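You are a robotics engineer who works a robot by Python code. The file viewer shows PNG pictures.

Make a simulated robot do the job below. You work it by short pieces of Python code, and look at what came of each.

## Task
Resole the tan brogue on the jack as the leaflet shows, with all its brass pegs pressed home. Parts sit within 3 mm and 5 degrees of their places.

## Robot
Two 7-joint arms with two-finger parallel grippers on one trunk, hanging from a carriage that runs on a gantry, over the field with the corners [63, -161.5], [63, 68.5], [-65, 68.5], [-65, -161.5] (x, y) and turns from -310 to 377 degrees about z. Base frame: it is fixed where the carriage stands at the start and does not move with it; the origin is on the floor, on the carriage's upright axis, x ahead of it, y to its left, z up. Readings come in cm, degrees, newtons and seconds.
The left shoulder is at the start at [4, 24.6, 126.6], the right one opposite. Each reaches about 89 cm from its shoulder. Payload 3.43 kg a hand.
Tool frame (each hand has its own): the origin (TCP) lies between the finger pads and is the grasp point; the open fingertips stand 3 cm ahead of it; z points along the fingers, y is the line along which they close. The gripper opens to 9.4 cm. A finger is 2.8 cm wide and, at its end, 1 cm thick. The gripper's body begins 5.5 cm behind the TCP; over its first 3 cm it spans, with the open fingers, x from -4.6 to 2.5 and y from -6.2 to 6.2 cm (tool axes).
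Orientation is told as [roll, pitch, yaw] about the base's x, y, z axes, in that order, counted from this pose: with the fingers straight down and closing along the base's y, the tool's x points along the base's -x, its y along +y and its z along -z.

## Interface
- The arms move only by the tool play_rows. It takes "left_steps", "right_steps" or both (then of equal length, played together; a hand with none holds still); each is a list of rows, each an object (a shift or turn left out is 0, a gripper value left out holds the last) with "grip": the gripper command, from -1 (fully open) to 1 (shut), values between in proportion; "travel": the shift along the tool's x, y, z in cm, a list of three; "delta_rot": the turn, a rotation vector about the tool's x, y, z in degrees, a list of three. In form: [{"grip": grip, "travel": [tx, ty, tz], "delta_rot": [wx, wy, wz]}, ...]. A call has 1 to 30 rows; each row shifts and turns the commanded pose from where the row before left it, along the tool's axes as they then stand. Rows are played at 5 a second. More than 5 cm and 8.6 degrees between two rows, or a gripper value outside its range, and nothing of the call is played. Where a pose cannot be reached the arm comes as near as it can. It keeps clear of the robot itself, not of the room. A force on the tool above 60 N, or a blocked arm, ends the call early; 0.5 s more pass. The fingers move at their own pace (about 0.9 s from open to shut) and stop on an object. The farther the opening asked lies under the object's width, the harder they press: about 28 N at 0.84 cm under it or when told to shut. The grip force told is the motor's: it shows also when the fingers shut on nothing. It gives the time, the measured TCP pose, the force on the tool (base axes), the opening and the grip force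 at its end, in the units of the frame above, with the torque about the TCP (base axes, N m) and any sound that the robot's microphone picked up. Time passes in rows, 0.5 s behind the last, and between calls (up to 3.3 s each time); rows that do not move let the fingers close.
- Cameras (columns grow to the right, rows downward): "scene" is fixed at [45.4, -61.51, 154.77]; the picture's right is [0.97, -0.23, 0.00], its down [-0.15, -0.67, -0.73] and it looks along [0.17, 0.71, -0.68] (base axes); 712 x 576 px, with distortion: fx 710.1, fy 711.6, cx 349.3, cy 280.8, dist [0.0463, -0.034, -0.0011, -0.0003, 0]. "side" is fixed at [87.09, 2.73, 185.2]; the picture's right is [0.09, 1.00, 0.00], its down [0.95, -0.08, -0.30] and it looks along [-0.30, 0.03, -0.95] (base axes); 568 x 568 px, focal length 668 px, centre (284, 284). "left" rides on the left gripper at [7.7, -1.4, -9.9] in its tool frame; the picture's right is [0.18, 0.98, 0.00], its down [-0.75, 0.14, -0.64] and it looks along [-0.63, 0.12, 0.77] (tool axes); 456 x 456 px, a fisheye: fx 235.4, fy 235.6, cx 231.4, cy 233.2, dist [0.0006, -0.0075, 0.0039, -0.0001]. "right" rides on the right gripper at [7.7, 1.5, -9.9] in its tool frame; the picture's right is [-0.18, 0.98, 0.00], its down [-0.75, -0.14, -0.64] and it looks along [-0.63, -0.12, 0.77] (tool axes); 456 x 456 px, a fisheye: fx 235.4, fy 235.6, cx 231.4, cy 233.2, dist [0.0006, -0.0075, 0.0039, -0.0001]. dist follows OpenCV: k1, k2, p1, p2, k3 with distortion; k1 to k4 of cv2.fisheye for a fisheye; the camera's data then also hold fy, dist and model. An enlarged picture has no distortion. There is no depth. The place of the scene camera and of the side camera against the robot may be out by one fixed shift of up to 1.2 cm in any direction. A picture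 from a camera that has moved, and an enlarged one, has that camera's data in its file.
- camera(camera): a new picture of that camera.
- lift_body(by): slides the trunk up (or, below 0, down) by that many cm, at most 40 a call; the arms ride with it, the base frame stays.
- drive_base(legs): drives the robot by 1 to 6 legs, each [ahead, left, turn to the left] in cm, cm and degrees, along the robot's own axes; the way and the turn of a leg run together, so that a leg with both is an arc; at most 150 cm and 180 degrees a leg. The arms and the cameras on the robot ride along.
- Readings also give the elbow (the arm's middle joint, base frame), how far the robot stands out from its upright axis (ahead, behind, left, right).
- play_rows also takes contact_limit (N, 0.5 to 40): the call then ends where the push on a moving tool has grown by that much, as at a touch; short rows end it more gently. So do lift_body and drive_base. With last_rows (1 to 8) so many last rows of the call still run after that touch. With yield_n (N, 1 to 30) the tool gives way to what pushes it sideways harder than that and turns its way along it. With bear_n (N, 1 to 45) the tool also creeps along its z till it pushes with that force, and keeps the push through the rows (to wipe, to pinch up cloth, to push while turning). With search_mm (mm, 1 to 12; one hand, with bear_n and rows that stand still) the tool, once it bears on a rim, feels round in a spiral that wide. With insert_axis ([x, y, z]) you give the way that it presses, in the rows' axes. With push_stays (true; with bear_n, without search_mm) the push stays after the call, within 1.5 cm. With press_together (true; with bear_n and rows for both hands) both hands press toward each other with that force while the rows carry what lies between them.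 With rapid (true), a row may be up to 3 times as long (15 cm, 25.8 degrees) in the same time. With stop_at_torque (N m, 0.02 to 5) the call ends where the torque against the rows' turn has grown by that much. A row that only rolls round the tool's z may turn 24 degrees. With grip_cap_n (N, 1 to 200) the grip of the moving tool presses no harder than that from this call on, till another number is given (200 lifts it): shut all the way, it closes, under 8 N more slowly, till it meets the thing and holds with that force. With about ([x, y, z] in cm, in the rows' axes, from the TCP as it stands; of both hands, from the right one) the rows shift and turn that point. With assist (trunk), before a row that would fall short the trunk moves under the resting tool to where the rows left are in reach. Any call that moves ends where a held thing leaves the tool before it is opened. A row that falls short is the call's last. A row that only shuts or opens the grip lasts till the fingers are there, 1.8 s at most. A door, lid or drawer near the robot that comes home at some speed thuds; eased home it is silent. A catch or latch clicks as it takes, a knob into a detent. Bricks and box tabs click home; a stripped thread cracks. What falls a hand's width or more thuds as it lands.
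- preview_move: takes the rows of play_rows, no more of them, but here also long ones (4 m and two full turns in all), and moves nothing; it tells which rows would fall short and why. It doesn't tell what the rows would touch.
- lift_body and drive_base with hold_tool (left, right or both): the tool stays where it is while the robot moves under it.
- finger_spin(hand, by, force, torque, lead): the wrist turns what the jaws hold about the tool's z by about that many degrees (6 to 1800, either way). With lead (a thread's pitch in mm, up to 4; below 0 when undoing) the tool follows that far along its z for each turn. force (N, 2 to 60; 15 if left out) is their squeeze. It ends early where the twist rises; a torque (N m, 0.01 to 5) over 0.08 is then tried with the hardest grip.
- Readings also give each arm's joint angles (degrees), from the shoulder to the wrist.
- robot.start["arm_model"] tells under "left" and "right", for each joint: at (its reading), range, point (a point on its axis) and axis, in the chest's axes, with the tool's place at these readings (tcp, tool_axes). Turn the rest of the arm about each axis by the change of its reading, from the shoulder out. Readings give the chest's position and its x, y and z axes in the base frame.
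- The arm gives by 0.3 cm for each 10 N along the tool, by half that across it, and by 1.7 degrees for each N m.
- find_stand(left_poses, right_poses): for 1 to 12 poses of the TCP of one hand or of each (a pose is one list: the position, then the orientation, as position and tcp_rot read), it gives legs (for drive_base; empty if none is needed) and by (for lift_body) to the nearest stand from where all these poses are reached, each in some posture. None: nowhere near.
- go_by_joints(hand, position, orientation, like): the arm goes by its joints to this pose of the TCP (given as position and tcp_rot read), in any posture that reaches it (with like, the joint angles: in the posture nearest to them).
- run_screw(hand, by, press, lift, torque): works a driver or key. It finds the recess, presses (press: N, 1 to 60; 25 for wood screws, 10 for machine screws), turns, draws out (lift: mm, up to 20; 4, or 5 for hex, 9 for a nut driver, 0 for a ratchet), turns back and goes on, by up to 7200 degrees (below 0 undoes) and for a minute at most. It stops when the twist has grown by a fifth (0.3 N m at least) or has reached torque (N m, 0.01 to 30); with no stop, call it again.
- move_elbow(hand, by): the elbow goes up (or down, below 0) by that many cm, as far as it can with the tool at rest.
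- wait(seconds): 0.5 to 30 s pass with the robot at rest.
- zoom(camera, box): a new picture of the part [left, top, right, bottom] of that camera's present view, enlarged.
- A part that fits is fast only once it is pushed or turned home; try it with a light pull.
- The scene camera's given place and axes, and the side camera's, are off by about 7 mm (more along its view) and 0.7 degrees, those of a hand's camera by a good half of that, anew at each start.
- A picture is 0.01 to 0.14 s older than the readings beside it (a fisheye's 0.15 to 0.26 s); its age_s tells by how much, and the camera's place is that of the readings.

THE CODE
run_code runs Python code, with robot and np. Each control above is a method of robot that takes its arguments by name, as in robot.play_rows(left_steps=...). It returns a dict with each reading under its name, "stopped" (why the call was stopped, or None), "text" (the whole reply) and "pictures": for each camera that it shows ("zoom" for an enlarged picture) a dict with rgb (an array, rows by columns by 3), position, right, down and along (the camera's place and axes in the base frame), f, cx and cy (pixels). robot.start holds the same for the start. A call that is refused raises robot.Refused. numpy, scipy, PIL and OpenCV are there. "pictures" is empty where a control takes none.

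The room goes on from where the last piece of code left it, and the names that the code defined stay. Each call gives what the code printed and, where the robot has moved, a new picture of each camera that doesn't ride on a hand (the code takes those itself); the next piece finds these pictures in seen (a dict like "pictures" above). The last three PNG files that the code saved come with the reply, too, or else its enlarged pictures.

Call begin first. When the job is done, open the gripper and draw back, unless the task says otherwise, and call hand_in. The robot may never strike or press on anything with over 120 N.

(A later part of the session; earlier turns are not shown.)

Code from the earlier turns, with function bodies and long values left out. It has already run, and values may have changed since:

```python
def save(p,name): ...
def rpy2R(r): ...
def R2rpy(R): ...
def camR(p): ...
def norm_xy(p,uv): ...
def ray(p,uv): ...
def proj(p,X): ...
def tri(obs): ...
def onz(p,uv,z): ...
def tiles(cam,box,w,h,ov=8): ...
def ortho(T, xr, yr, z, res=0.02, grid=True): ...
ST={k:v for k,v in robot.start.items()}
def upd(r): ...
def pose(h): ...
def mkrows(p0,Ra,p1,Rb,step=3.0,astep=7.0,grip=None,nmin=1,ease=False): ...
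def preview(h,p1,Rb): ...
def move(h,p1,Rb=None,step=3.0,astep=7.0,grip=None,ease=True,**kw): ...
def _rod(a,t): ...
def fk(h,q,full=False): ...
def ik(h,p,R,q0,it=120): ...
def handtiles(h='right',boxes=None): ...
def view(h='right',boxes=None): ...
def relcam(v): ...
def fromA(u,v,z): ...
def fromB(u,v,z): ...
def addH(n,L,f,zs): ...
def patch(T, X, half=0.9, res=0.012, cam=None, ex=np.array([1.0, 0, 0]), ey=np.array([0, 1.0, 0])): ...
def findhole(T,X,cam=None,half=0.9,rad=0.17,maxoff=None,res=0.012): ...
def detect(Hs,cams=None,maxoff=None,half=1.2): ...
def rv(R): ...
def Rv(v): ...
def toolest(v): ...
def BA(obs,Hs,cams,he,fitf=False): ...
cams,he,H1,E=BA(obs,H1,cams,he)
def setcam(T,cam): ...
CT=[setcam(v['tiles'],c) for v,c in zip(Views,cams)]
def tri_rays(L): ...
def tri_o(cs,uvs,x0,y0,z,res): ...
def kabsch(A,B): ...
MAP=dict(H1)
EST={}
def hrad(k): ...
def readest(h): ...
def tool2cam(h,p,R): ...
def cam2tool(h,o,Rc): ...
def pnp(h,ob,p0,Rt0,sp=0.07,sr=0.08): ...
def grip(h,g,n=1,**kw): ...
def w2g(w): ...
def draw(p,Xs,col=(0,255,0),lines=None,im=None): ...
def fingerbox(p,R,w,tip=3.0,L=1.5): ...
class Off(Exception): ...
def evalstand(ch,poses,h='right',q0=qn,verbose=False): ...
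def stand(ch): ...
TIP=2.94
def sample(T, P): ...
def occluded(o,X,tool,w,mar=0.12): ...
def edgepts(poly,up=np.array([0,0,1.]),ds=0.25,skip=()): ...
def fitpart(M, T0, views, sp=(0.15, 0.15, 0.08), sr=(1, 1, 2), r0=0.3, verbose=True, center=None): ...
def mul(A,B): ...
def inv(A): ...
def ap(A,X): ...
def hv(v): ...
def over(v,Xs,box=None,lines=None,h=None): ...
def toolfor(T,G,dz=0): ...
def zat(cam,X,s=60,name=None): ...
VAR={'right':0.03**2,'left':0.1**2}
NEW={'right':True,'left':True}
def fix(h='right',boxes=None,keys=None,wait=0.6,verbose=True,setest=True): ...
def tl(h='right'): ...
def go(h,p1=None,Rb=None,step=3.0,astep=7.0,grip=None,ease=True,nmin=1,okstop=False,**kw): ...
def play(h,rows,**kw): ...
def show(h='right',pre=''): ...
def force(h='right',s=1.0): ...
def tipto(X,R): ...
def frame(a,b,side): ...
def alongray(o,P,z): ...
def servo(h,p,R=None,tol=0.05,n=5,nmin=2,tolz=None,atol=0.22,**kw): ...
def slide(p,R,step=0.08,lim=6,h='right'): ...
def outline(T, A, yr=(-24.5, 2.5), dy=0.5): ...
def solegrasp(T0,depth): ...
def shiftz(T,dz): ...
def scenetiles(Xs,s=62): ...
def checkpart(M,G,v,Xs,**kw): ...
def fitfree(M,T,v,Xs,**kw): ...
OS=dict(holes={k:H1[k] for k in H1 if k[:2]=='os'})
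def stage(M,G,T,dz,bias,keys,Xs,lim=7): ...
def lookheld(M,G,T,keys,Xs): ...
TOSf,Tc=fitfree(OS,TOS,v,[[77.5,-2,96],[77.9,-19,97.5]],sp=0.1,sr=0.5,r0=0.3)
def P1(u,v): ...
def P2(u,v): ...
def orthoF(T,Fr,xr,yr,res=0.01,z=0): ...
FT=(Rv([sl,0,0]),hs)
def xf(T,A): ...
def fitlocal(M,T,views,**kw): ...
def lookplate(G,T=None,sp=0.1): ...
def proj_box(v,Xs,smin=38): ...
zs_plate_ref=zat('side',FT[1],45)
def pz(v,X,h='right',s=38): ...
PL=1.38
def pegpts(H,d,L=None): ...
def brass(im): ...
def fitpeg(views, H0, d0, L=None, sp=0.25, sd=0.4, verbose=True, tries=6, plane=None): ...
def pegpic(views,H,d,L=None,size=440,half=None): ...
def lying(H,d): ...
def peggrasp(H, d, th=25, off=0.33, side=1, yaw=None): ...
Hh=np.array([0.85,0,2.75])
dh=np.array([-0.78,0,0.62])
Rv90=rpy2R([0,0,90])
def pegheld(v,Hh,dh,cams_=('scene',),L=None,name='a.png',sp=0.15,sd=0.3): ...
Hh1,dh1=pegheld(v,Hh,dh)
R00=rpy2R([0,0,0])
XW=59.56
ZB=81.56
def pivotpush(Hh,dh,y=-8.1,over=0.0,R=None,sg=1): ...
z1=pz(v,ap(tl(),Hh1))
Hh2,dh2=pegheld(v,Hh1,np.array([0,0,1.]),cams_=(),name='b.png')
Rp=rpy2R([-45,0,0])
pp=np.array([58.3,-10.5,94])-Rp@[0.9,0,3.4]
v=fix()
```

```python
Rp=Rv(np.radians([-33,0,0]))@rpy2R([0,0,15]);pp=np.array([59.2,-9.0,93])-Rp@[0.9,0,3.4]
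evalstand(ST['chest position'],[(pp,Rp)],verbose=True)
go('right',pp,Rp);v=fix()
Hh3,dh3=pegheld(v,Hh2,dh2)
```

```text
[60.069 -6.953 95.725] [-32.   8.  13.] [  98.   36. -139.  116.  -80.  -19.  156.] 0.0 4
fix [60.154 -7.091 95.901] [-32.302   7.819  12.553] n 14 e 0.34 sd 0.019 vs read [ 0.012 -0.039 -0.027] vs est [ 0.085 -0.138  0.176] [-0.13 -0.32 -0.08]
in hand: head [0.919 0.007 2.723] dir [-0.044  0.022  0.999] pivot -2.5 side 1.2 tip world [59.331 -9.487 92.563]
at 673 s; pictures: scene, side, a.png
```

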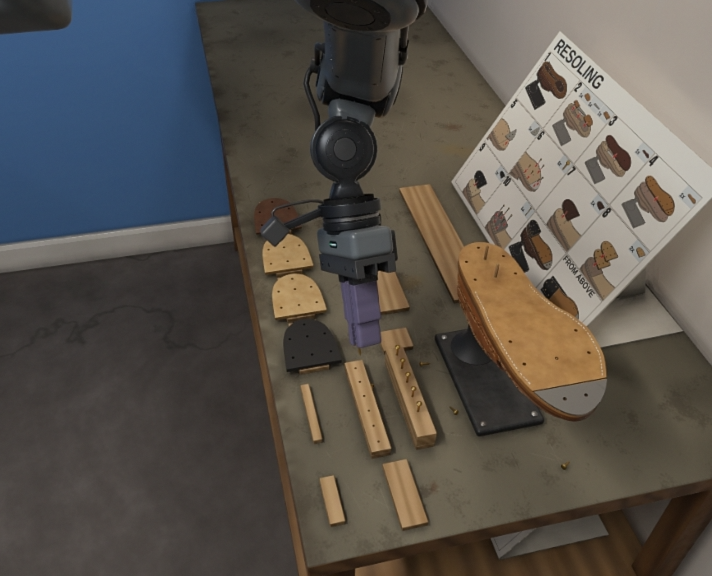

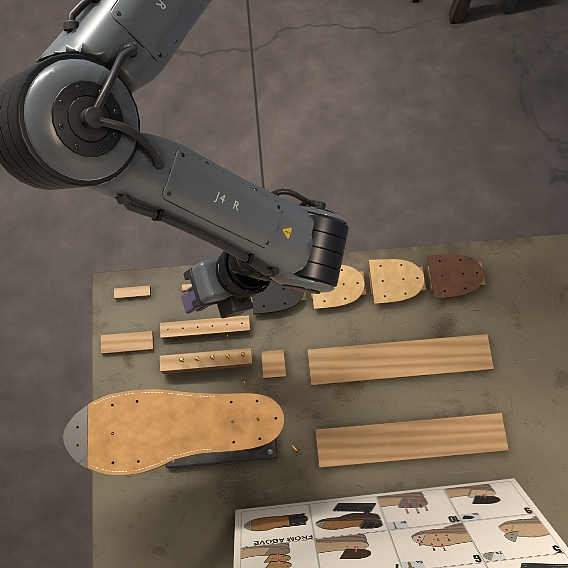

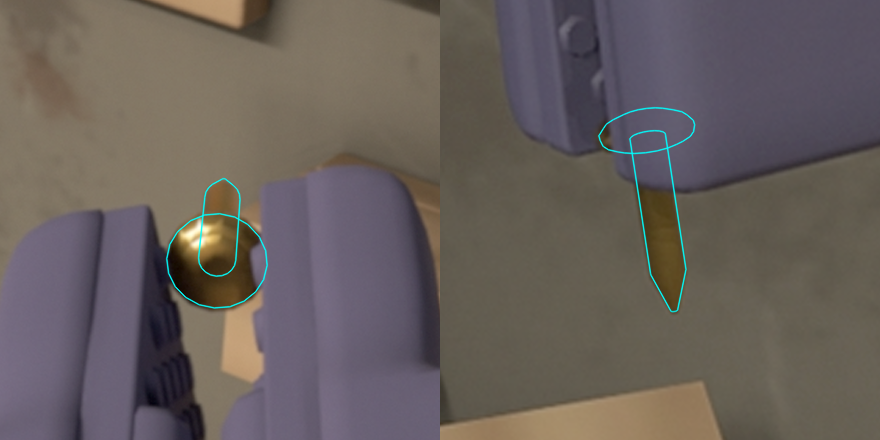

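```python
def pegpose(hole,Hh,dh,yaw=90,L=None,k=1.0):
    L=PL if L is None else L
    R=rpy2R([0,0,yaw]);dw=R@dh;ax=np.cross(dw,[0,0,-1.]);R=Rv(k*ax/np.linalg.norm(ax)*np.arcsin(np.linalg.norm(ax)))@R
    return np.array(hole)-R@(Hh+dh*L),R
hole=MAP['os3'];p,Rr=pegpose(hole,Hh3,dh3);print(hole,p,R2rpy(Rr))
go('right',[62,-10,106],[0,0,50]);go('right',p+[0,0,3],Rr);v=fix()
v=servo('right',p+[0,0,0.35],Rr,tol=0.05,nmin=4,n=7,tolz=0.1,atol=0.5,keys=[k for k in MAP if k!='os3'])
T=tl();tip=ap(T,Hh3+dh3*PL);print(tip-hole)
z=pz(v,tip);zc=zat('scene',tip,60)
save(pegpic([z,zc],ap(T,Hh3),T[0]@dh3),'a.png')
```

```text
[ 74.134 -15.712  98.057] [ 74.083 -14.674 102.117] [-1.246  2.523 89.973]
fix [ 74.071 -14.542 105.191] [-1.278  2.526 90.286] n 20 e 0.61 sd 0.011 vs read [-0.001 -0.001  0.057] vs est [-0.012  0.132  0.074] [-0.   -0.03  0.31]
servo 4 at [ 74.102 -14.716 102.46 ] [-1.29  2.53 90.28] err [ 0.019 -0.042 -0.007] [-0.   -0.04  0.3 ] cmd err [ 0.009 -0.01  -0.004] n 16
[ 0.027 -0.042  0.344]
at 685 s; pictures: scene, side, a.png
```

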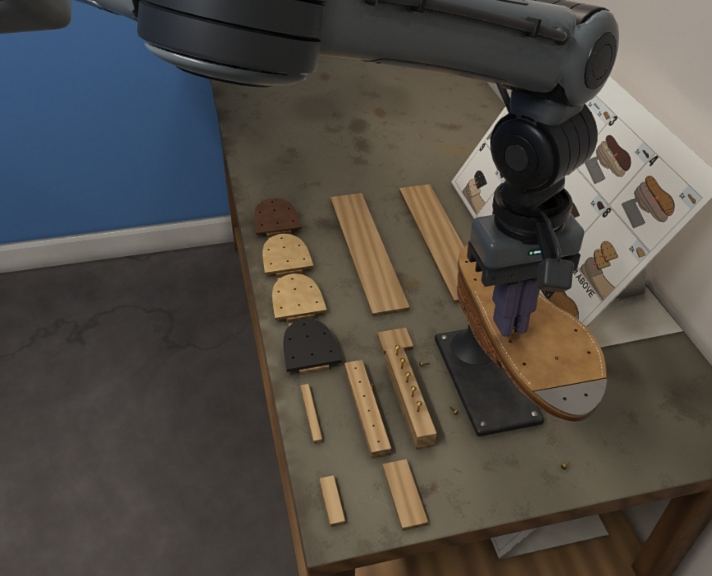

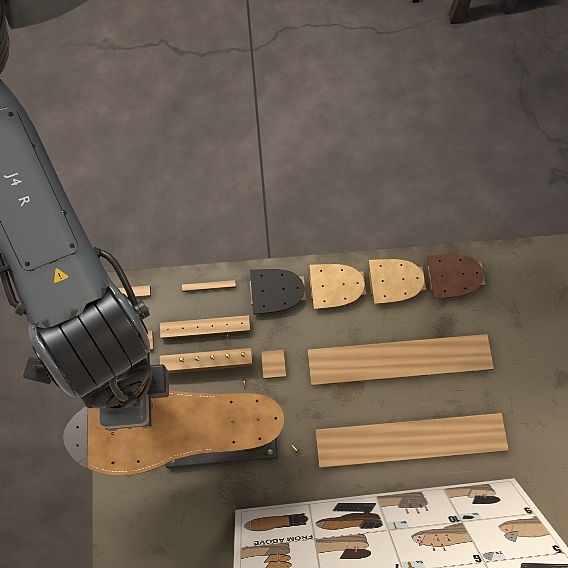

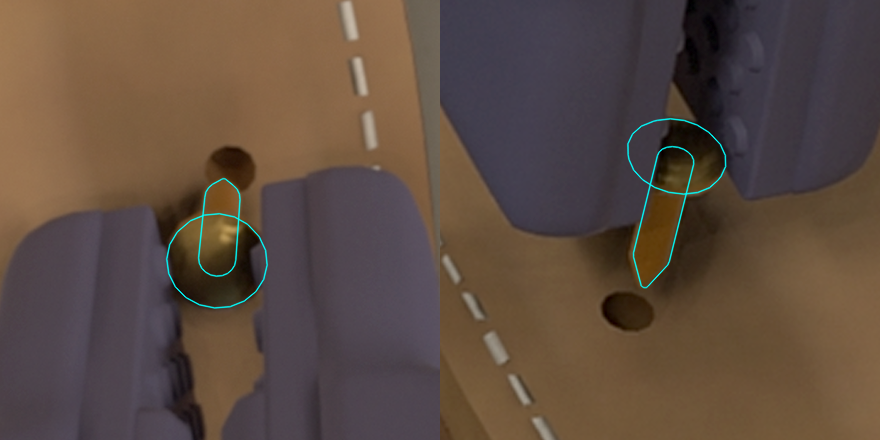

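```python
r,F=slide(p+[0,0,-0.95],EST['right'][1],step=0.06,lim=5)
v=fix(setest=False,wait=0);T=tl();tip=ap(T,Hh3+dh3*PL);print(tip-hole);show()
z=pz(v,tip);zc=zat('scene',tip,60)
save(pegpic([z,zc],ap(T,Hh3),T[0]@dh3),'a.png')
```

```text
STOPPED stopped in row 16 (right hand): the force on the tool changed by as much as was asked; the comm
slide: z left 0.51 F [-0.1  0.6  0.8] T [ 0.01  0.02 -0.02]
fix [ 74.148 -14.721 101.672] [-1.284  2.502 90.261] n 16 e 0.18 sd 0.009 vs read [ 0.017 -0.032 -0.015] vs est [ 0.062 -0.043 -0.008] [ 0.02  0.   -0.01]
[ 0.073 -0.045 -0.445]
 r [74.1, -14.69, 101.79] [-1.3, 2.6, 90.3] F [-0.1, 0.6, 0.8] T [0.01, 0.02, -0.02] w 0.62 gf 11.2
at 690 s; pictures: scene, side, a.png
```

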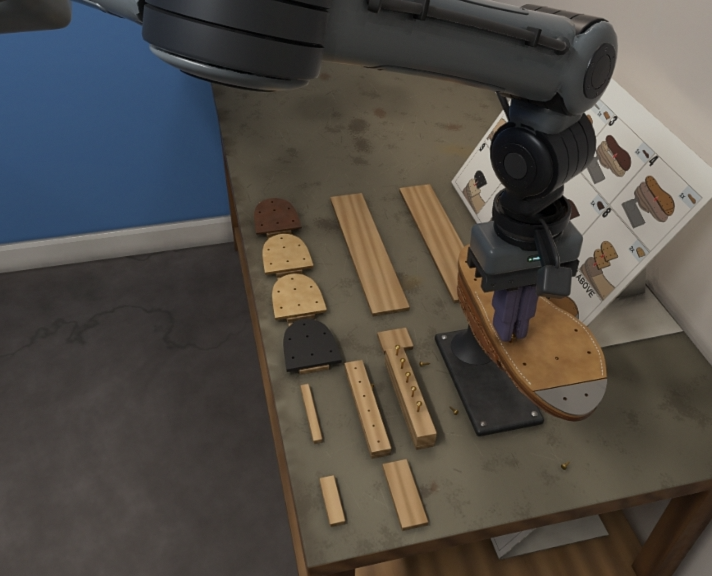

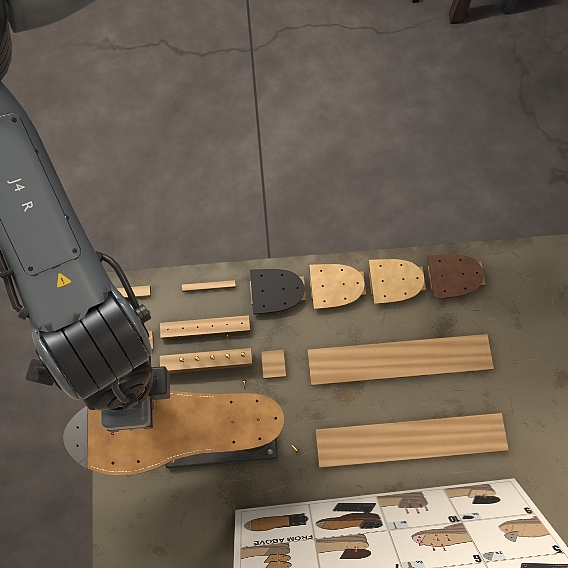

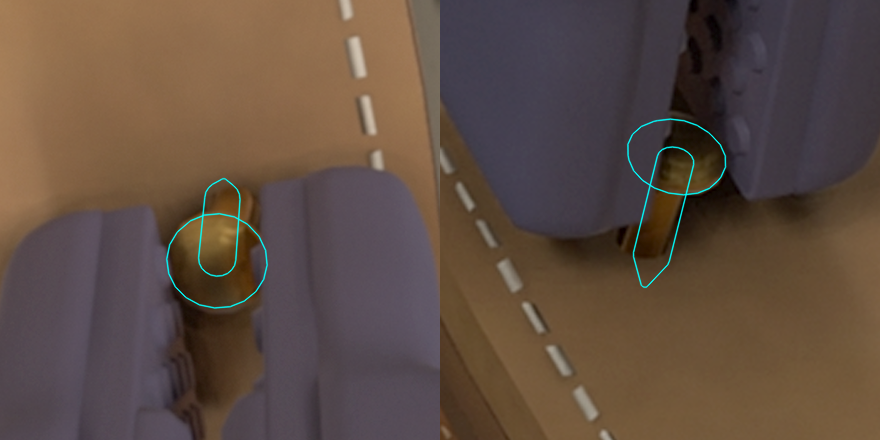

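```python
go('right',EST['right'][0]+[-0.05,0.03,0.03],nmin=2);v=fix(setest=False,verbose=False);print(ap(tl(),Hh3+dh3*PL)-hole,force())
q=EST['right'][0].copy();q[2]=p[2]-1.0
r,F=slide(q,EST['right'][1],step=0.05,lim=10)
v=fix(setest=False,wait=0);T=tl();tip=ap(T,Hh3+dh3*PL);print(tip-hole);show();print([l for l in r['text'].split('\n') if 'sound' in l or 'hear' in l])
z=pz(v,tip);zc=zat('scene',tip,60)
save(pegpic([z,zc],ap(T,Hh3),T[0]@dh3),'a.png')
```

```text
[ 0.072  0.13  -0.294] (array([0.3, 0.1, 0.6]), array([ 0.  ,  0.01, -0.01]))
slide: z left 0.00 F [-0.1 -0.4  5.2] T [-0.05 -0.04  0.02]
fix [ 74.136 -14.667 101.4  ] [-1.229  2.758 90.217] n 16 e 0.25 sd 0.009 vs read [ 0.016 -0.04   0.069] vs est [ 0.1   -0.019  0.283] [-0.23  0.06 -0.06]
[ 0.057 -0.01  -0.712]
 r [74.11, -14.66, 101.4] [-1.3, 2.9, 90.3] F [-0.1, -0.4, 5.2] T [-0.05, -0.04, 0.02] w 0.63 gf 10.7
[]
at 697 s; pictures: scene, side, a.png
```

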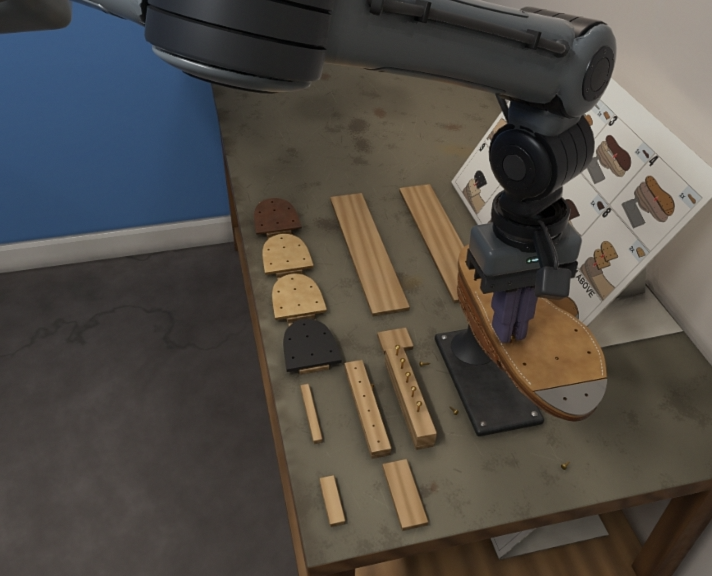

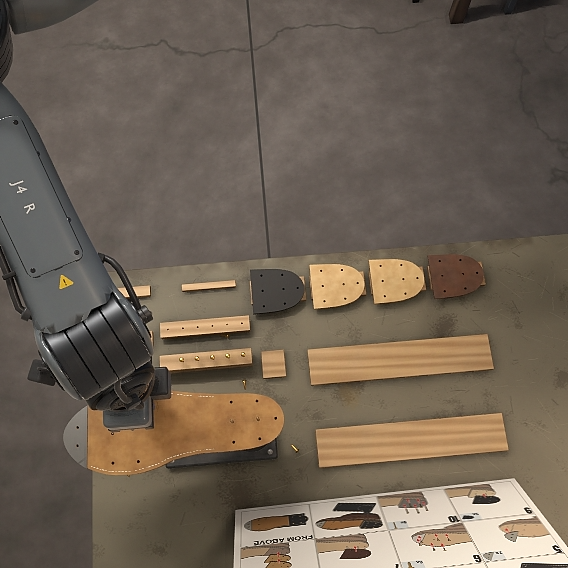

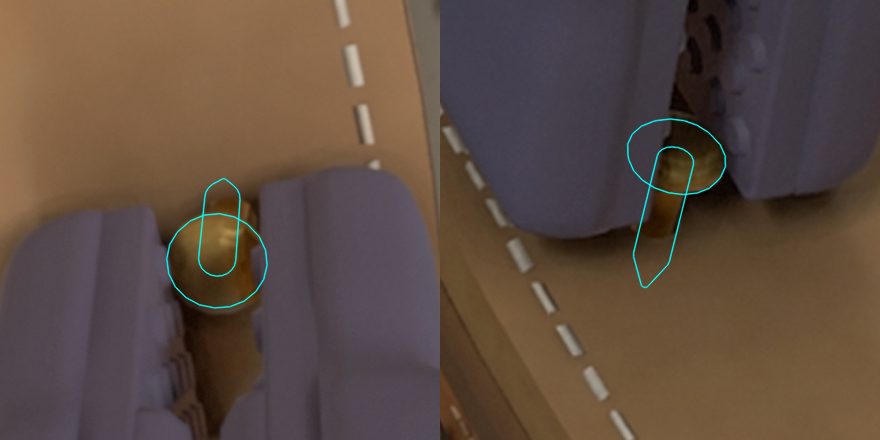

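```python
go('right',EST['right'][0]+[0,0,0.2],nmin=2)
grip('right',w2g(1.4),n=3)
go('right',EST['right'][0]+[0,0,1.5],step=0.5);go('right',EST['right'][0]+[0,2.5,0.5],[0,0,90]);v=fix(keys=[k for k in MAP if k!='os3'])
z=pz(v,hole);zc=zat('scene',hole,60)
save(pegpic([z,zc],hole+[0,0,PL-0.7],np.array([0,0,-1.])),'a.png')
zs=zat('side',FT[1],45);save(np.hstack([zs_plate_ref['rgb'],zs['rgb']]),'b.png')
```

```text
fix [ 74.128 -12.076 103.254] [ 0.007  0.124 89.733] n 22 e 0.26 sd 0.01 vs read [-0.055 -0.028  0.025] vs est [ 0.092  0.072 -0.062] [-0.12  0.01 -0.27]
at 702 s; pictures: scene, side, a.png, b.png
```

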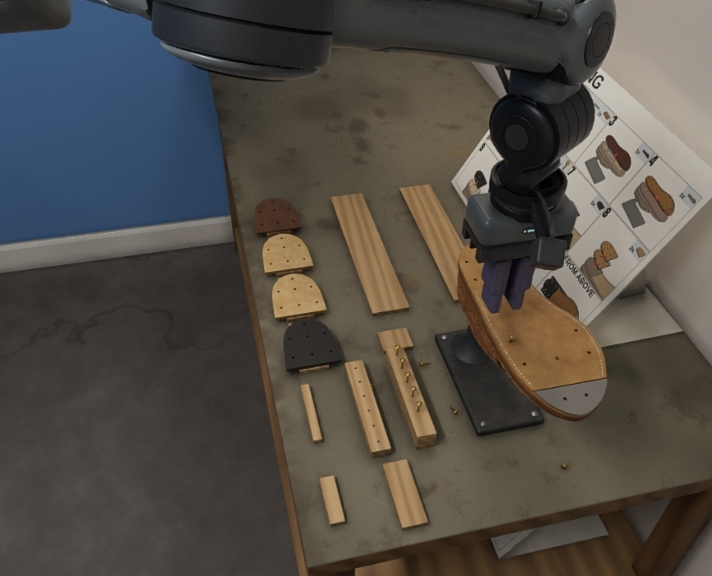

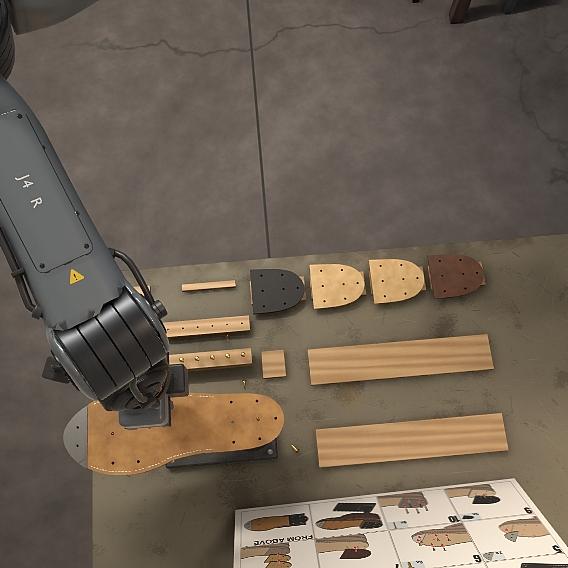

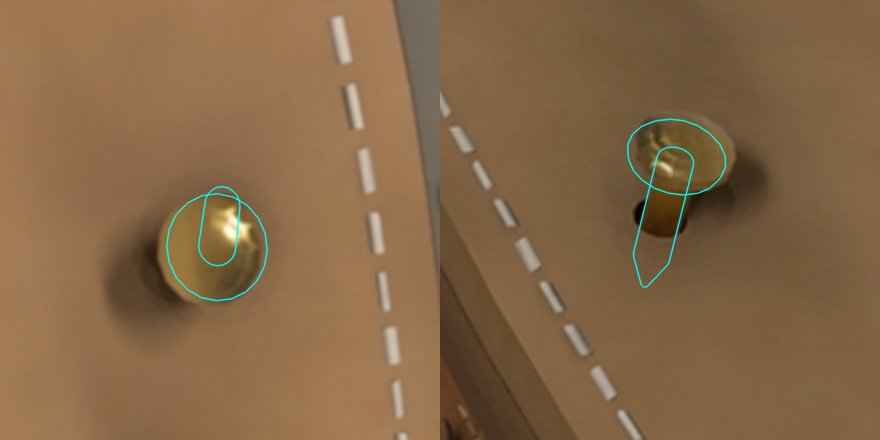

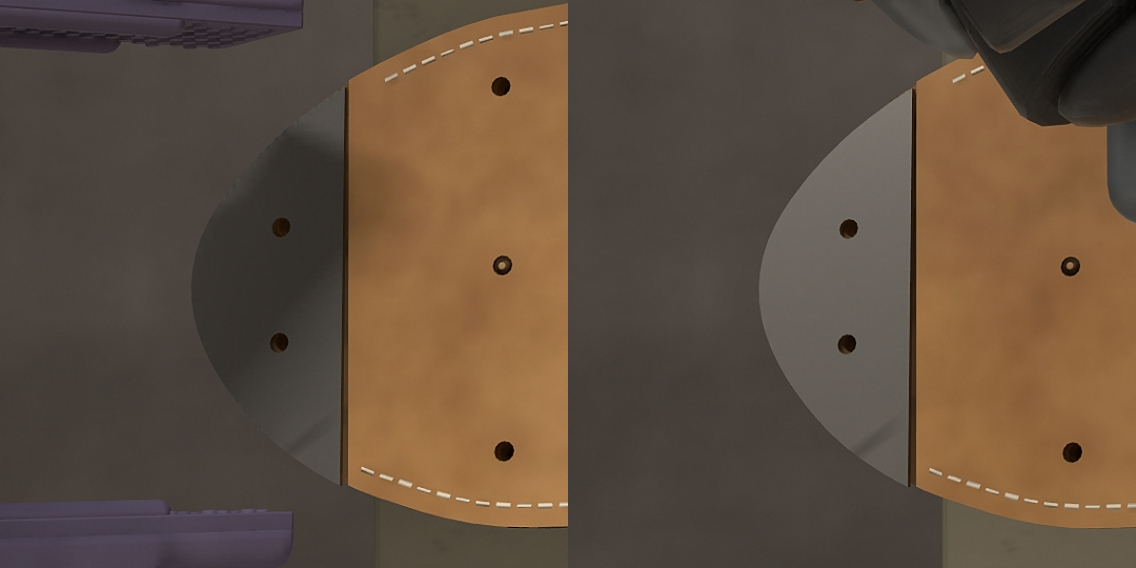

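```python
MAP.pop('os3',None);OSH={k:ap(TOSf,H1[k]) for k in OS['holes']}
def presspose(hole,yaw=90,tilt=0,xo=0.0,yo=0.45):
    R=Rv(np.radians([tilt,0,0]))@rpy2R([0,0,yaw]);return np.array(hole)-R@[xo,yo,TIP],R
def sounds(r): return [l for l in r['text'].split('\n') if not(l.split(':')[0] in ST or 'joints allow' in l)]
grip('right',1,grip_cap_n=200)
pq,Rq=presspose(hole,xo=0.3)
v=servo('right',pq+[0,0,1.25],Rq,tol=0.1,nmin=2,n=3,tolz=0.15,atol=0.5)
for dz in (0.6,0.3,0.0,-0.3,-0.6):
    r=go('right',pq+[0,0,dz],EST['right'][1],step=0.06,ease=False,contact_limit=25,okstop=True);F,Tq=force(s=0.6)
    v=fix(setest=False,wait=0,verbose=False);print(dz,'tip above hole %.3f'%(v['tp'][2]-pq[2]),F,sounds(r))
    if r['stopped'] or F[2]>24: break
```

```text
servo 2 at [ 74.539 -15.481 102.314] [-0.01  0.1  89.74] err [-0.046 -0.069  0.067] [-0.1  -0.01 -0.26] cmd err [-0.012 -0.022  0.02 ] n 19
0.6 tip above hole 0.826 [-1.8 -0.6  4.5] []
0.3 tip above hole 0.705 [-3.3  1.  11.7] []
0.0 tip above hole 0.580 [-5.6 -1.5 18.2] []
-0.3 tip above hole 0.169 [-5.7  1.5 13.4] []
-0.6 tip above hole 0.153 [-5.6  0.5 19.7] []
at 717 s; pictures: scene, side, 2192_zoom.png, 2193_zoom.png, 2194_zoom.png
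```

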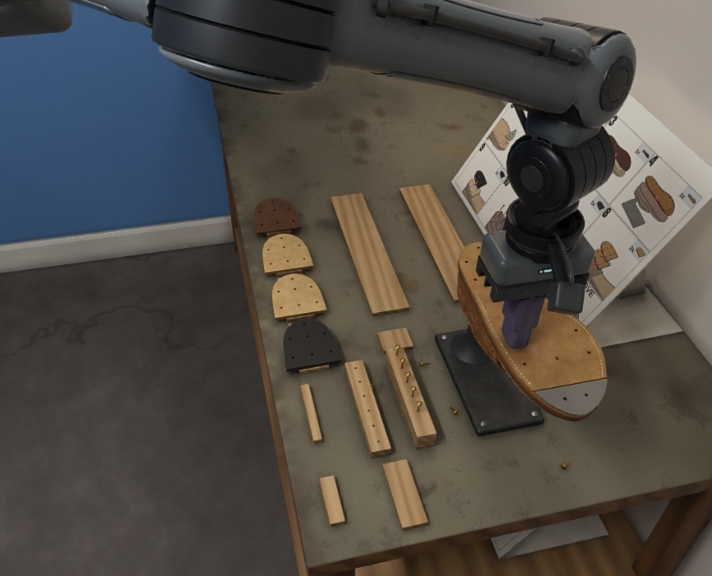

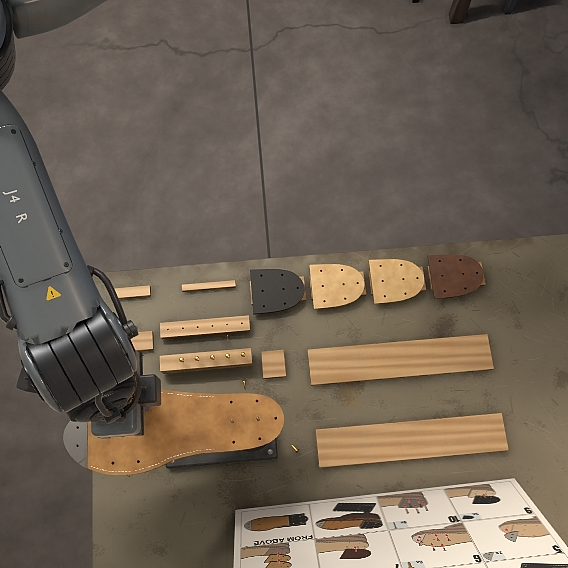

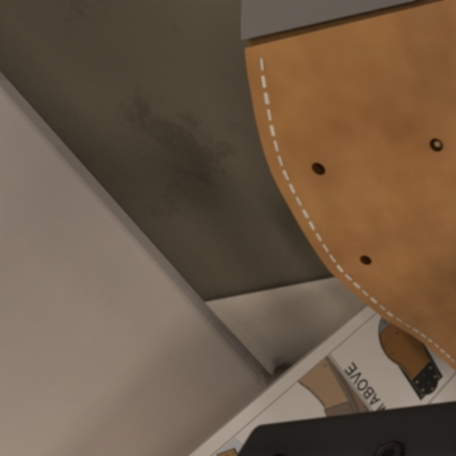

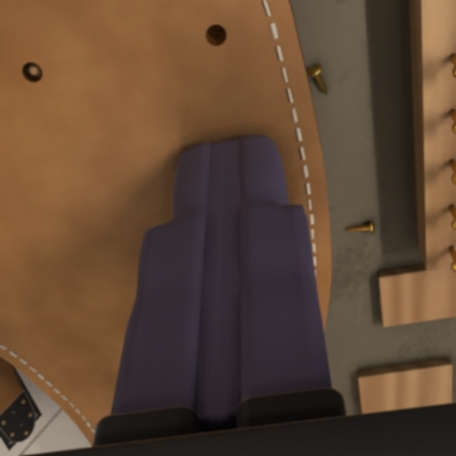

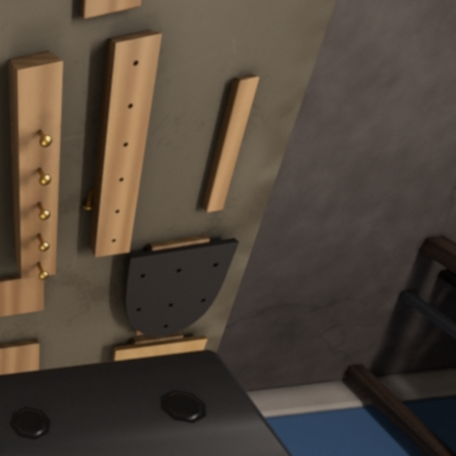

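```python
r=go('right',pq+[-0.08,0,-0.95],EST['right'][1],step=0.06,ease=False,contact_limit=12,okstop=True);F,Tq=force(s=0.6)
v=fix(setest=False,wait=0,verbose=False);print('tip above hole %.3f'%(v['tp'][2]-pq[2]),F,sounds(r))
go('right',pq+[0,0,1.2],step=0.5);go('right',pq+[0,3.5,1.5]);v=fix()
z=pz(v,hole);zc=zat('scene',hole,60)
save(pegpic([z,zc],hole+[0,0,0.08],np.array([0,0,-1.]),L=0.31,half=0.9),'a.png')
```

```text
tip above hole 0.136 [-8.   0.9 27.7] []
 r [74.42, -15.57, 101.3] [0.4, 0.5, 89.7] F [-3.6, -3.8, 7.3] T [-0.12, 0.15, -0.02] w 0.0 gf 20.7
Traceback (most recent call last):
  File "code89", line 4, in <module>
    go('right',pq+[0,0,1.2],step=0.5);go('right',pq+[0,3.5,1.5]);v=fix()
    ~~^^^^^^^^^^^^^^^^^^^^^^^^^^^^^^^
  File "code30", line 28, in go
    if not okstop or short: show(h);raise Off(f"off target {pr-p1} {np.degrees(rv(Rr@Rb.T))} {r['stopped']} {short}")
                                    ^^^^^^^^^^^^^^^^^^^^^^^^^^^^^^^^^^^^^^^^^^^^^^^^^^^^^^^^^^^^^^^^^^^^^^^^^^^^^^^^^
Off: off target [-0.17  -0.163 -0.93 ] [-0.286  0.017 -0.125] None []
at 721 s; pictures: scene, side, 2202_zoom.png, 2203_zoom.png, 2204_zoom.png
```

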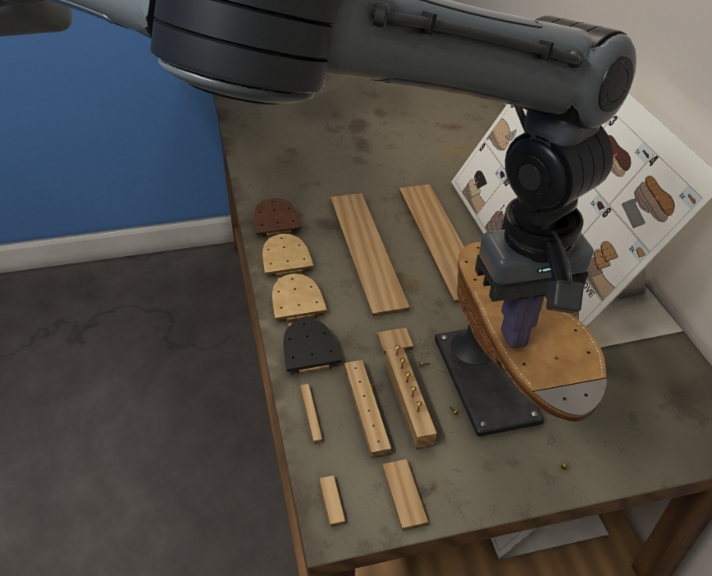

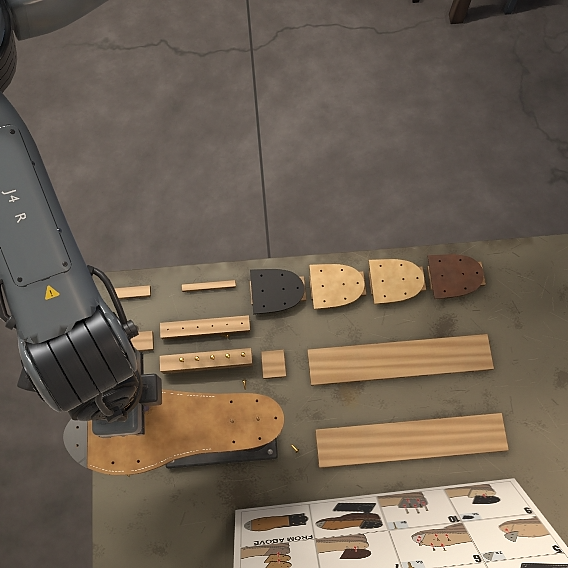

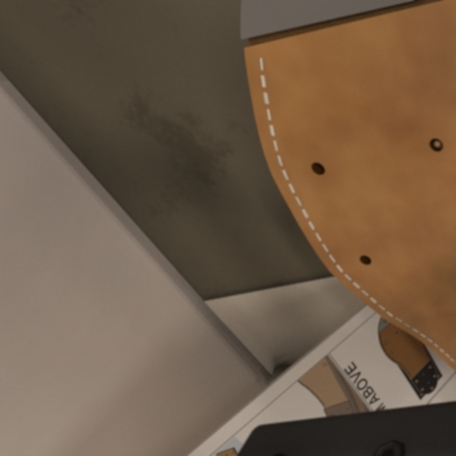

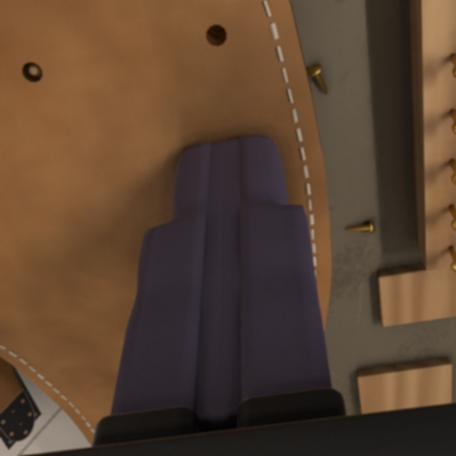

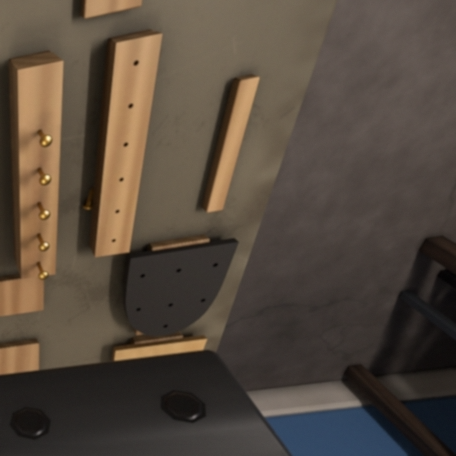

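```python
for i in range(3):
    F,Tq=force(s=1.0);show()
print(pq+[0,0,1.2], ST['chest position'])
```

```text
r [74.56, -15.3, 101.19] [0.1, 0.4, 89.6] F [-1.6, -1.8, 3.6] T [-0.08, 0.03, 0.05] w 0.0 gf 20.7
 r [74.56, -15.3, 101.19] [0.1, 0.4, 89.6] F [-1.7, -1.5, 3.2] T [-0.06, 0.09, 0.01] w 0.0 gf 20.9
 r [74.56, -15.3, 101.18] [0.1, 0.4, 89.6] F [-1.9, -2.5, 4.7] T [-0.08, 0.07, 0.03] w 0.0 gf 20.8
[ 74.584 -15.412 102.197] [24.63, 30.14, 135.79]
at 724 s; pictures: scene, side
```

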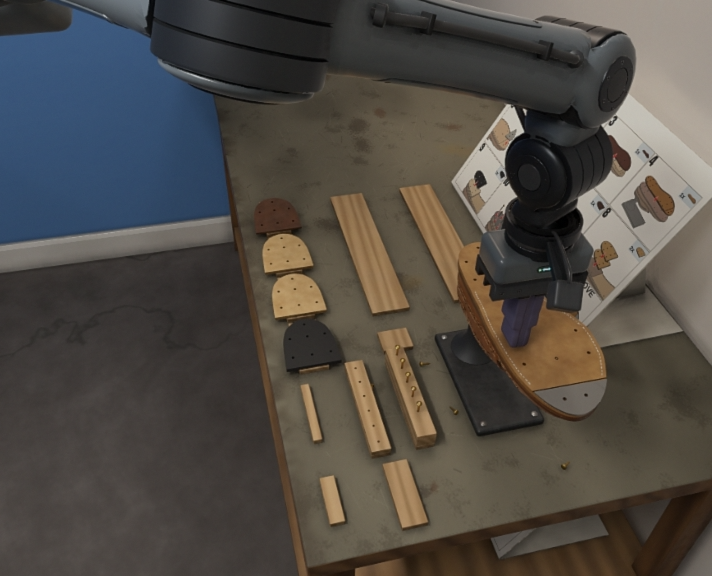

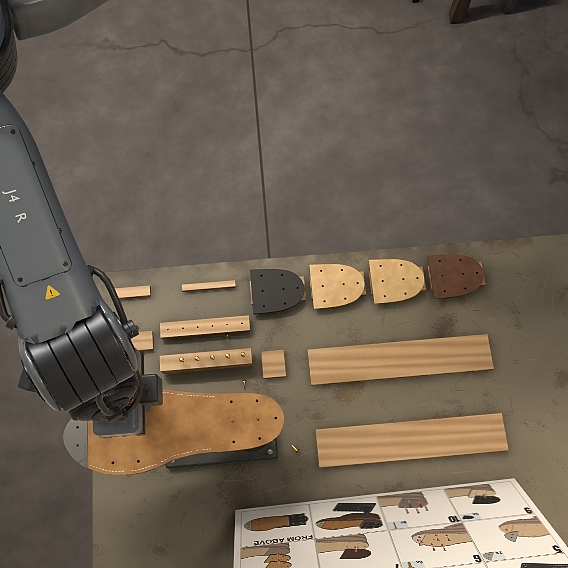

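```python
r=upd(robot.play_rows(right_steps=[{'travel':[0,0,-0.4]}]*4));print(r['text'])
```

```text
time_s: 724.7
left_position: [65.82, 63.07, 130.2]
left_tcp_rot: [-0.1, 0.1, 1.3]
left_wrist_force: [-0.4, 0.1, 0.0]
left_torque: [-0.02, -0.04, 0.04]
left_grip_width: 9.41
left_grasp_force: 0.1
left_joint angles: [154.9, 46.2, -138.1, 113.7, -79.6, 38.5, 142.6]
left_elbow: [40.53, 78.47, 157.35]
right_position: [74.6, -15.23, 102.66]
right_tcp_rot: [-0.1, 0.2, 89.8]
right_wrist_force: [-0.8, 0.3, -0.1]
right_torque: [0.02, 0.0, -0.02]
right_grip_width: 0.0
right_grasp_force: 21.5
right_joint angles: [104.6, 60.9, -123.6, 87.1, -69.6, 7.9, 27.2]
right_elbow: [48.34, -22.36, 138.94]
right joints allow a turn about the tool's z of: [150.0, -200.0]
trunk travel left (down, up): [-67.3, 10.8]
robot x, y, heading: [24.41, 30.17, 1.3]
stands out: [54.1, 9.4, 56.0, 60.5]
chest position: [24.63, 30.17, 135.79]
chest axes: [[0.9997, 0.0224, 0.0], [-0.0224, 0.9997, -0.0001], [0.0, 0.0001, 1.0]]
at 725 s; pictures: scene, side
```

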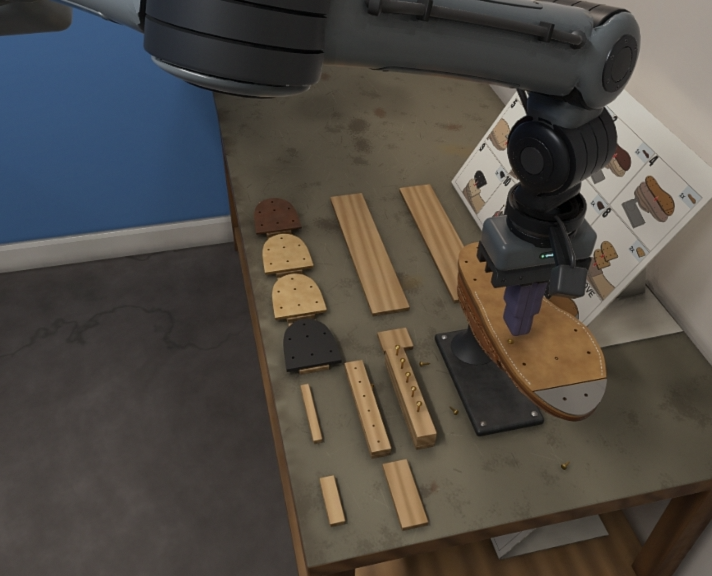

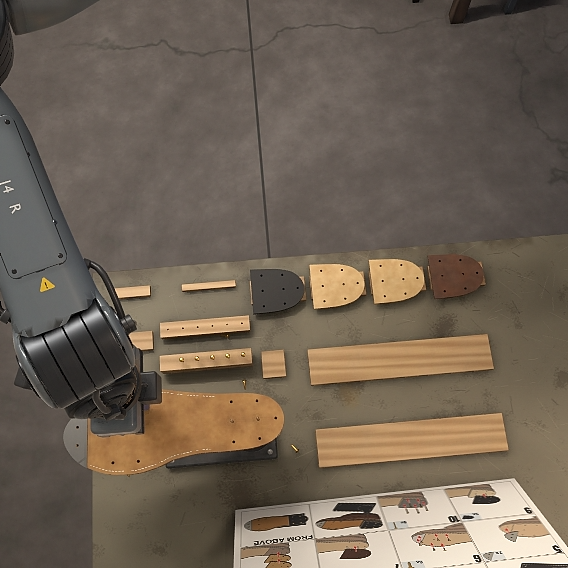

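```python
def resync(h='right'):
    upd(robot.wait(seconds=0.5));EST[h]=readest(h);VAR[h]=0.1**2;NEW[h]=True
resync()
go('right',pq+[0,3.5,1.5],Rq);v=fix()
z=pz(v,hole);zc=zat('scene',hole,60)
save(pegpic([z,zc],hole+[0,0,0.06],np.array([0,0,-1.]),L=0.31,half=0.9),'a.png')
Tq,Tc=fitfree(OS,TOSf,v,[[77.5,-2,96],[77.9,-19,97.5]],sp=0.1,sr=0.5,r0=0.2)
```

```text
fix [ 74.673 -11.984 102.451] [-0.036 -0.287 90.227] n 22 e 0.61 sd 0.01 vs read [0.062 0.036 0.028] vs est [ 0.089 -0.072 -0.046] [ 0.29 -0.04  0.23]
part d [-0.114 -0.047  0.035] rot [-0.49  0.98  0.53] holes 13 edges 0 res 2.53 sd [0.008 0.004 0.009 0.055 0.109 0.048]
at 727 s; pictures: scene, side, a.png
```

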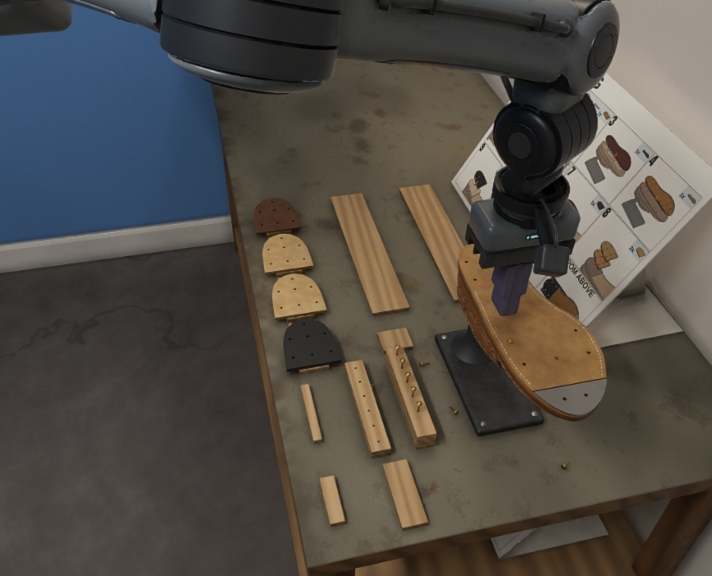

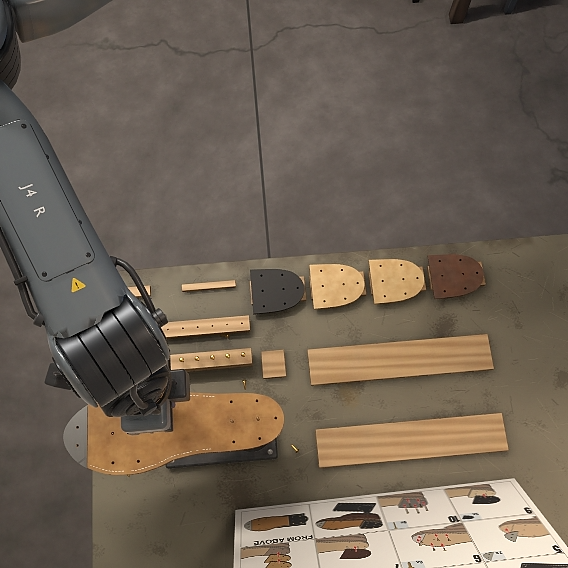

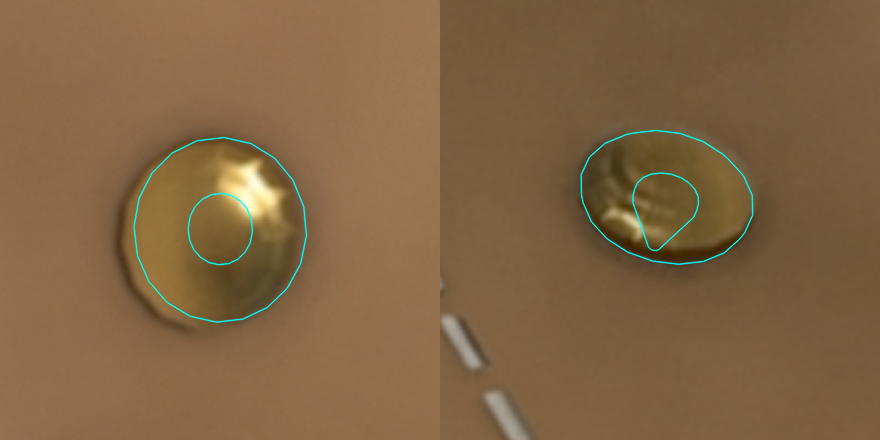

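```python
go('right',[74,-8,108],Rq);go('right',[66,14,104],[0,0,90]);v=fix()
def fixedviews(Xs): return [zat('scene',X,62) for X in Xs],[zat('side',X,55) for X in Xs]
Tc,Ts=fixedviews([[77.5,-2,96],[77.9,-19,97.5]])
for k,X in list(OSH.items()):
    o=[]
    for T in(Tc,Ts):
        d=findhole(T,X,None,half=0.7,maxoff=0.25);o.append(None if d is None else (d['X']-X)[:2].round(3))
    print(k,o)
save(Tc[1],'a.png');save(Ts[1],'b.png')
```

```text
fix [ 65.919  13.996 104.123] [-0.1    0.212 90.214] n 33 e 0.53 sd 0.014 vs read [-0.053 -0.018  0.019] vs est [-0.081 -0.004  0.123] [-0.21 -0.1   0.21]
os0 [array([0.118, 0.096]), array([-0.013, -0.084])]
os1 [array([0.125, 0.072]), array([-0.013, -0.11 ])]
os2 [array([-0.035,  0.019]), array([-0.031,  0.021])]
os3 [None, None]
os4 [array([-0.038,  0.009]), array([-0.027,  0.021])]
os5 [array([-0.037,  0.014]), array([-0.033,  0.022])]
os6 [array([-0.04 ,  0.009]), array([-0.031,  0.022])]
os7 [array([-0.036,  0.007]), array([-0.028,  0.018])]
os8 [array([-0.038, -0.001]), array([-0.025,  0.018])]
os9 [array([-0.025,  0.011]), array([-0.031,  0.014])]
os10 [array([-0.022,  0.016]), None]
os11 [array([-0.04 , -0.004]), array([-0.026,  0.018])]
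os12 [array([-0.042, -0.002]), array([-0.026,  0.024])]
os13 [array([-0.043, -0.005]), array([-0.025,  0.022])]
at 732 s; pictures: scene, side, a.png, b.png
```

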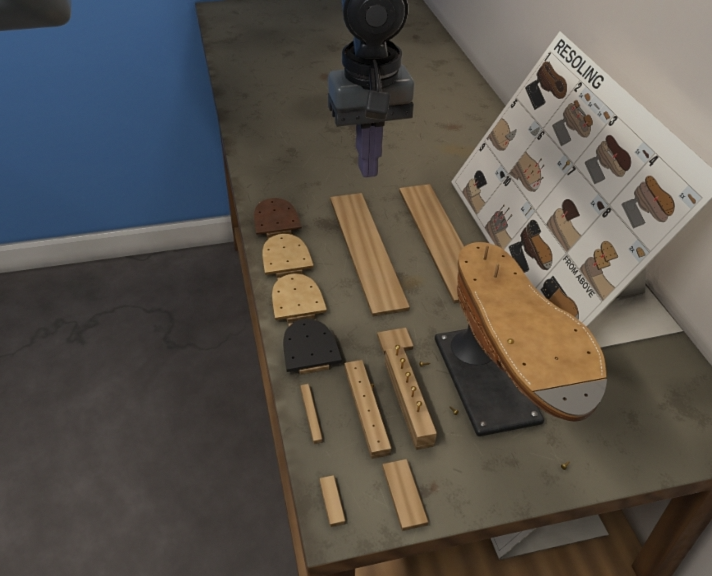

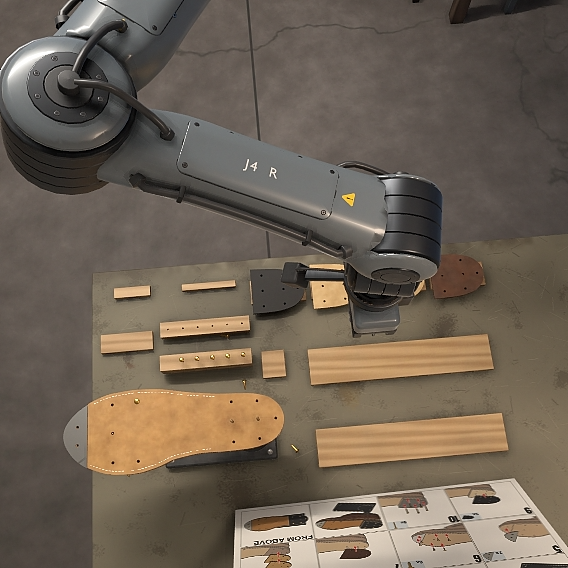

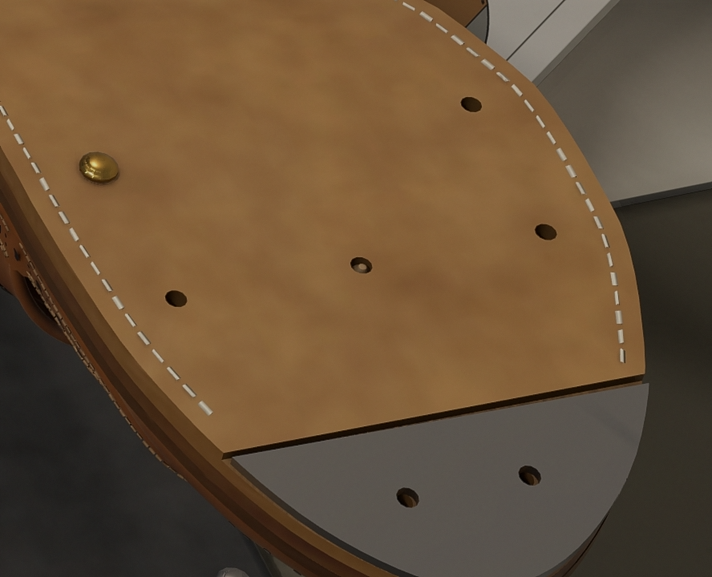

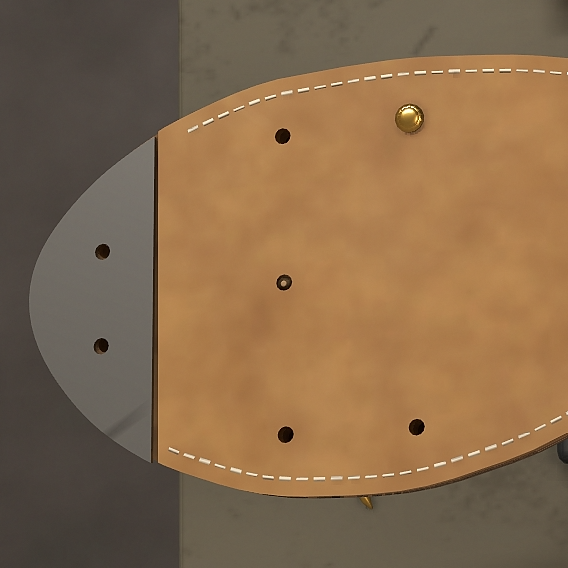

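```python
for k in OSH:
    OSH[k]=OSH[k]+[-0.03,0.018,-0.006]
    if k in MAP: MAP[k]=OSH[k]
PEG={}
ini={'P2':([62.33,-4.65,80.4],[-0.2,-0.96,-0.2],('side',)),'P3':([69.8,-2.52,80.4],[0.97,0.03,-0.22],('side','scene')),'P4':([71.8,-11.2,80.4],[-0.36,0.9,-0.22],('scene',)),'P5':([81.62,-21.4,80.4],[0.83,0.51,-0.22],('scene',)),'P6':([81.15,4.85,80.4],[-0.76,-0.61,-0.22],('side',))}
ims=[]
def tilefor(T,X):
    b=None
    for t in T:
        uv=proj(t,X)[0];Hh_,W=t['rgb'].shape[:2];m=min(uv[0],W-uv[0],uv[1],Hh_-uv[1])
        if b is None or m>b[0]: b=(m,t)
    return b[1]
for k,(H,d,cs_) in ini.items():
    vs=[zat(c,H,60 if c=='scene' else 48) for c in cs_]
    if k in('P4',): vs.append(tilefor(CT[5],H))
    if k=='P5': vs.append(tilefor(CT[9],H))
    if k=='P6': vs.append(tilefor(CT[5],H))
    print(k,end=' ');PEG[k]=fitpeg(vs,H,d,plane=lying,sp=0.15,sd=0.2);ims.append(pegpic(vs,*PEG[k],size=250))
save(np.hstack(ims[:3]),'a.png');save(np.hstack(ims[3:]),'b.png')
save(np.hstack([ortho(CT[i],[62,88],[-27,9],80.05,0.05) for i in (1,9)]),'c.png')
```

```text
P2 peg H [62.326 -4.653 80.4  ] d [-0.229 -0.951 -0.209] tip [62.009 -5.965 80.111] score 0.46 moved [-0.004 -0.003 -0.   ]
P3 peg H [69.801 -2.527 80.407] d [ 0.979  0.037 -0.199] tip [71.152 -2.476 80.132] score 0.44 moved [ 0.001 -0.007  0.007]
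P4 peg H [ 71.811 -11.194  80.385] d [-0.311  0.928 -0.203] tip [71.382 -9.913 80.105] score 0.42 moved [ 0.011  0.006 -0.015]
P5 peg H [ 81.606 -21.428  80.387] d [ 0.852  0.482 -0.205] tip [ 82.782 -20.763  80.104] score 0.44 moved [-0.014 -0.028 -0.013]
P6 peg H [81.128  4.816 80.408] d [-0.763 -0.617 -0.191] tip [80.075  3.964 80.144] score 0.39 moved [-0.022 -0.034  0.008]
at 732 s; pictures: a.png, b.png, c.png
```

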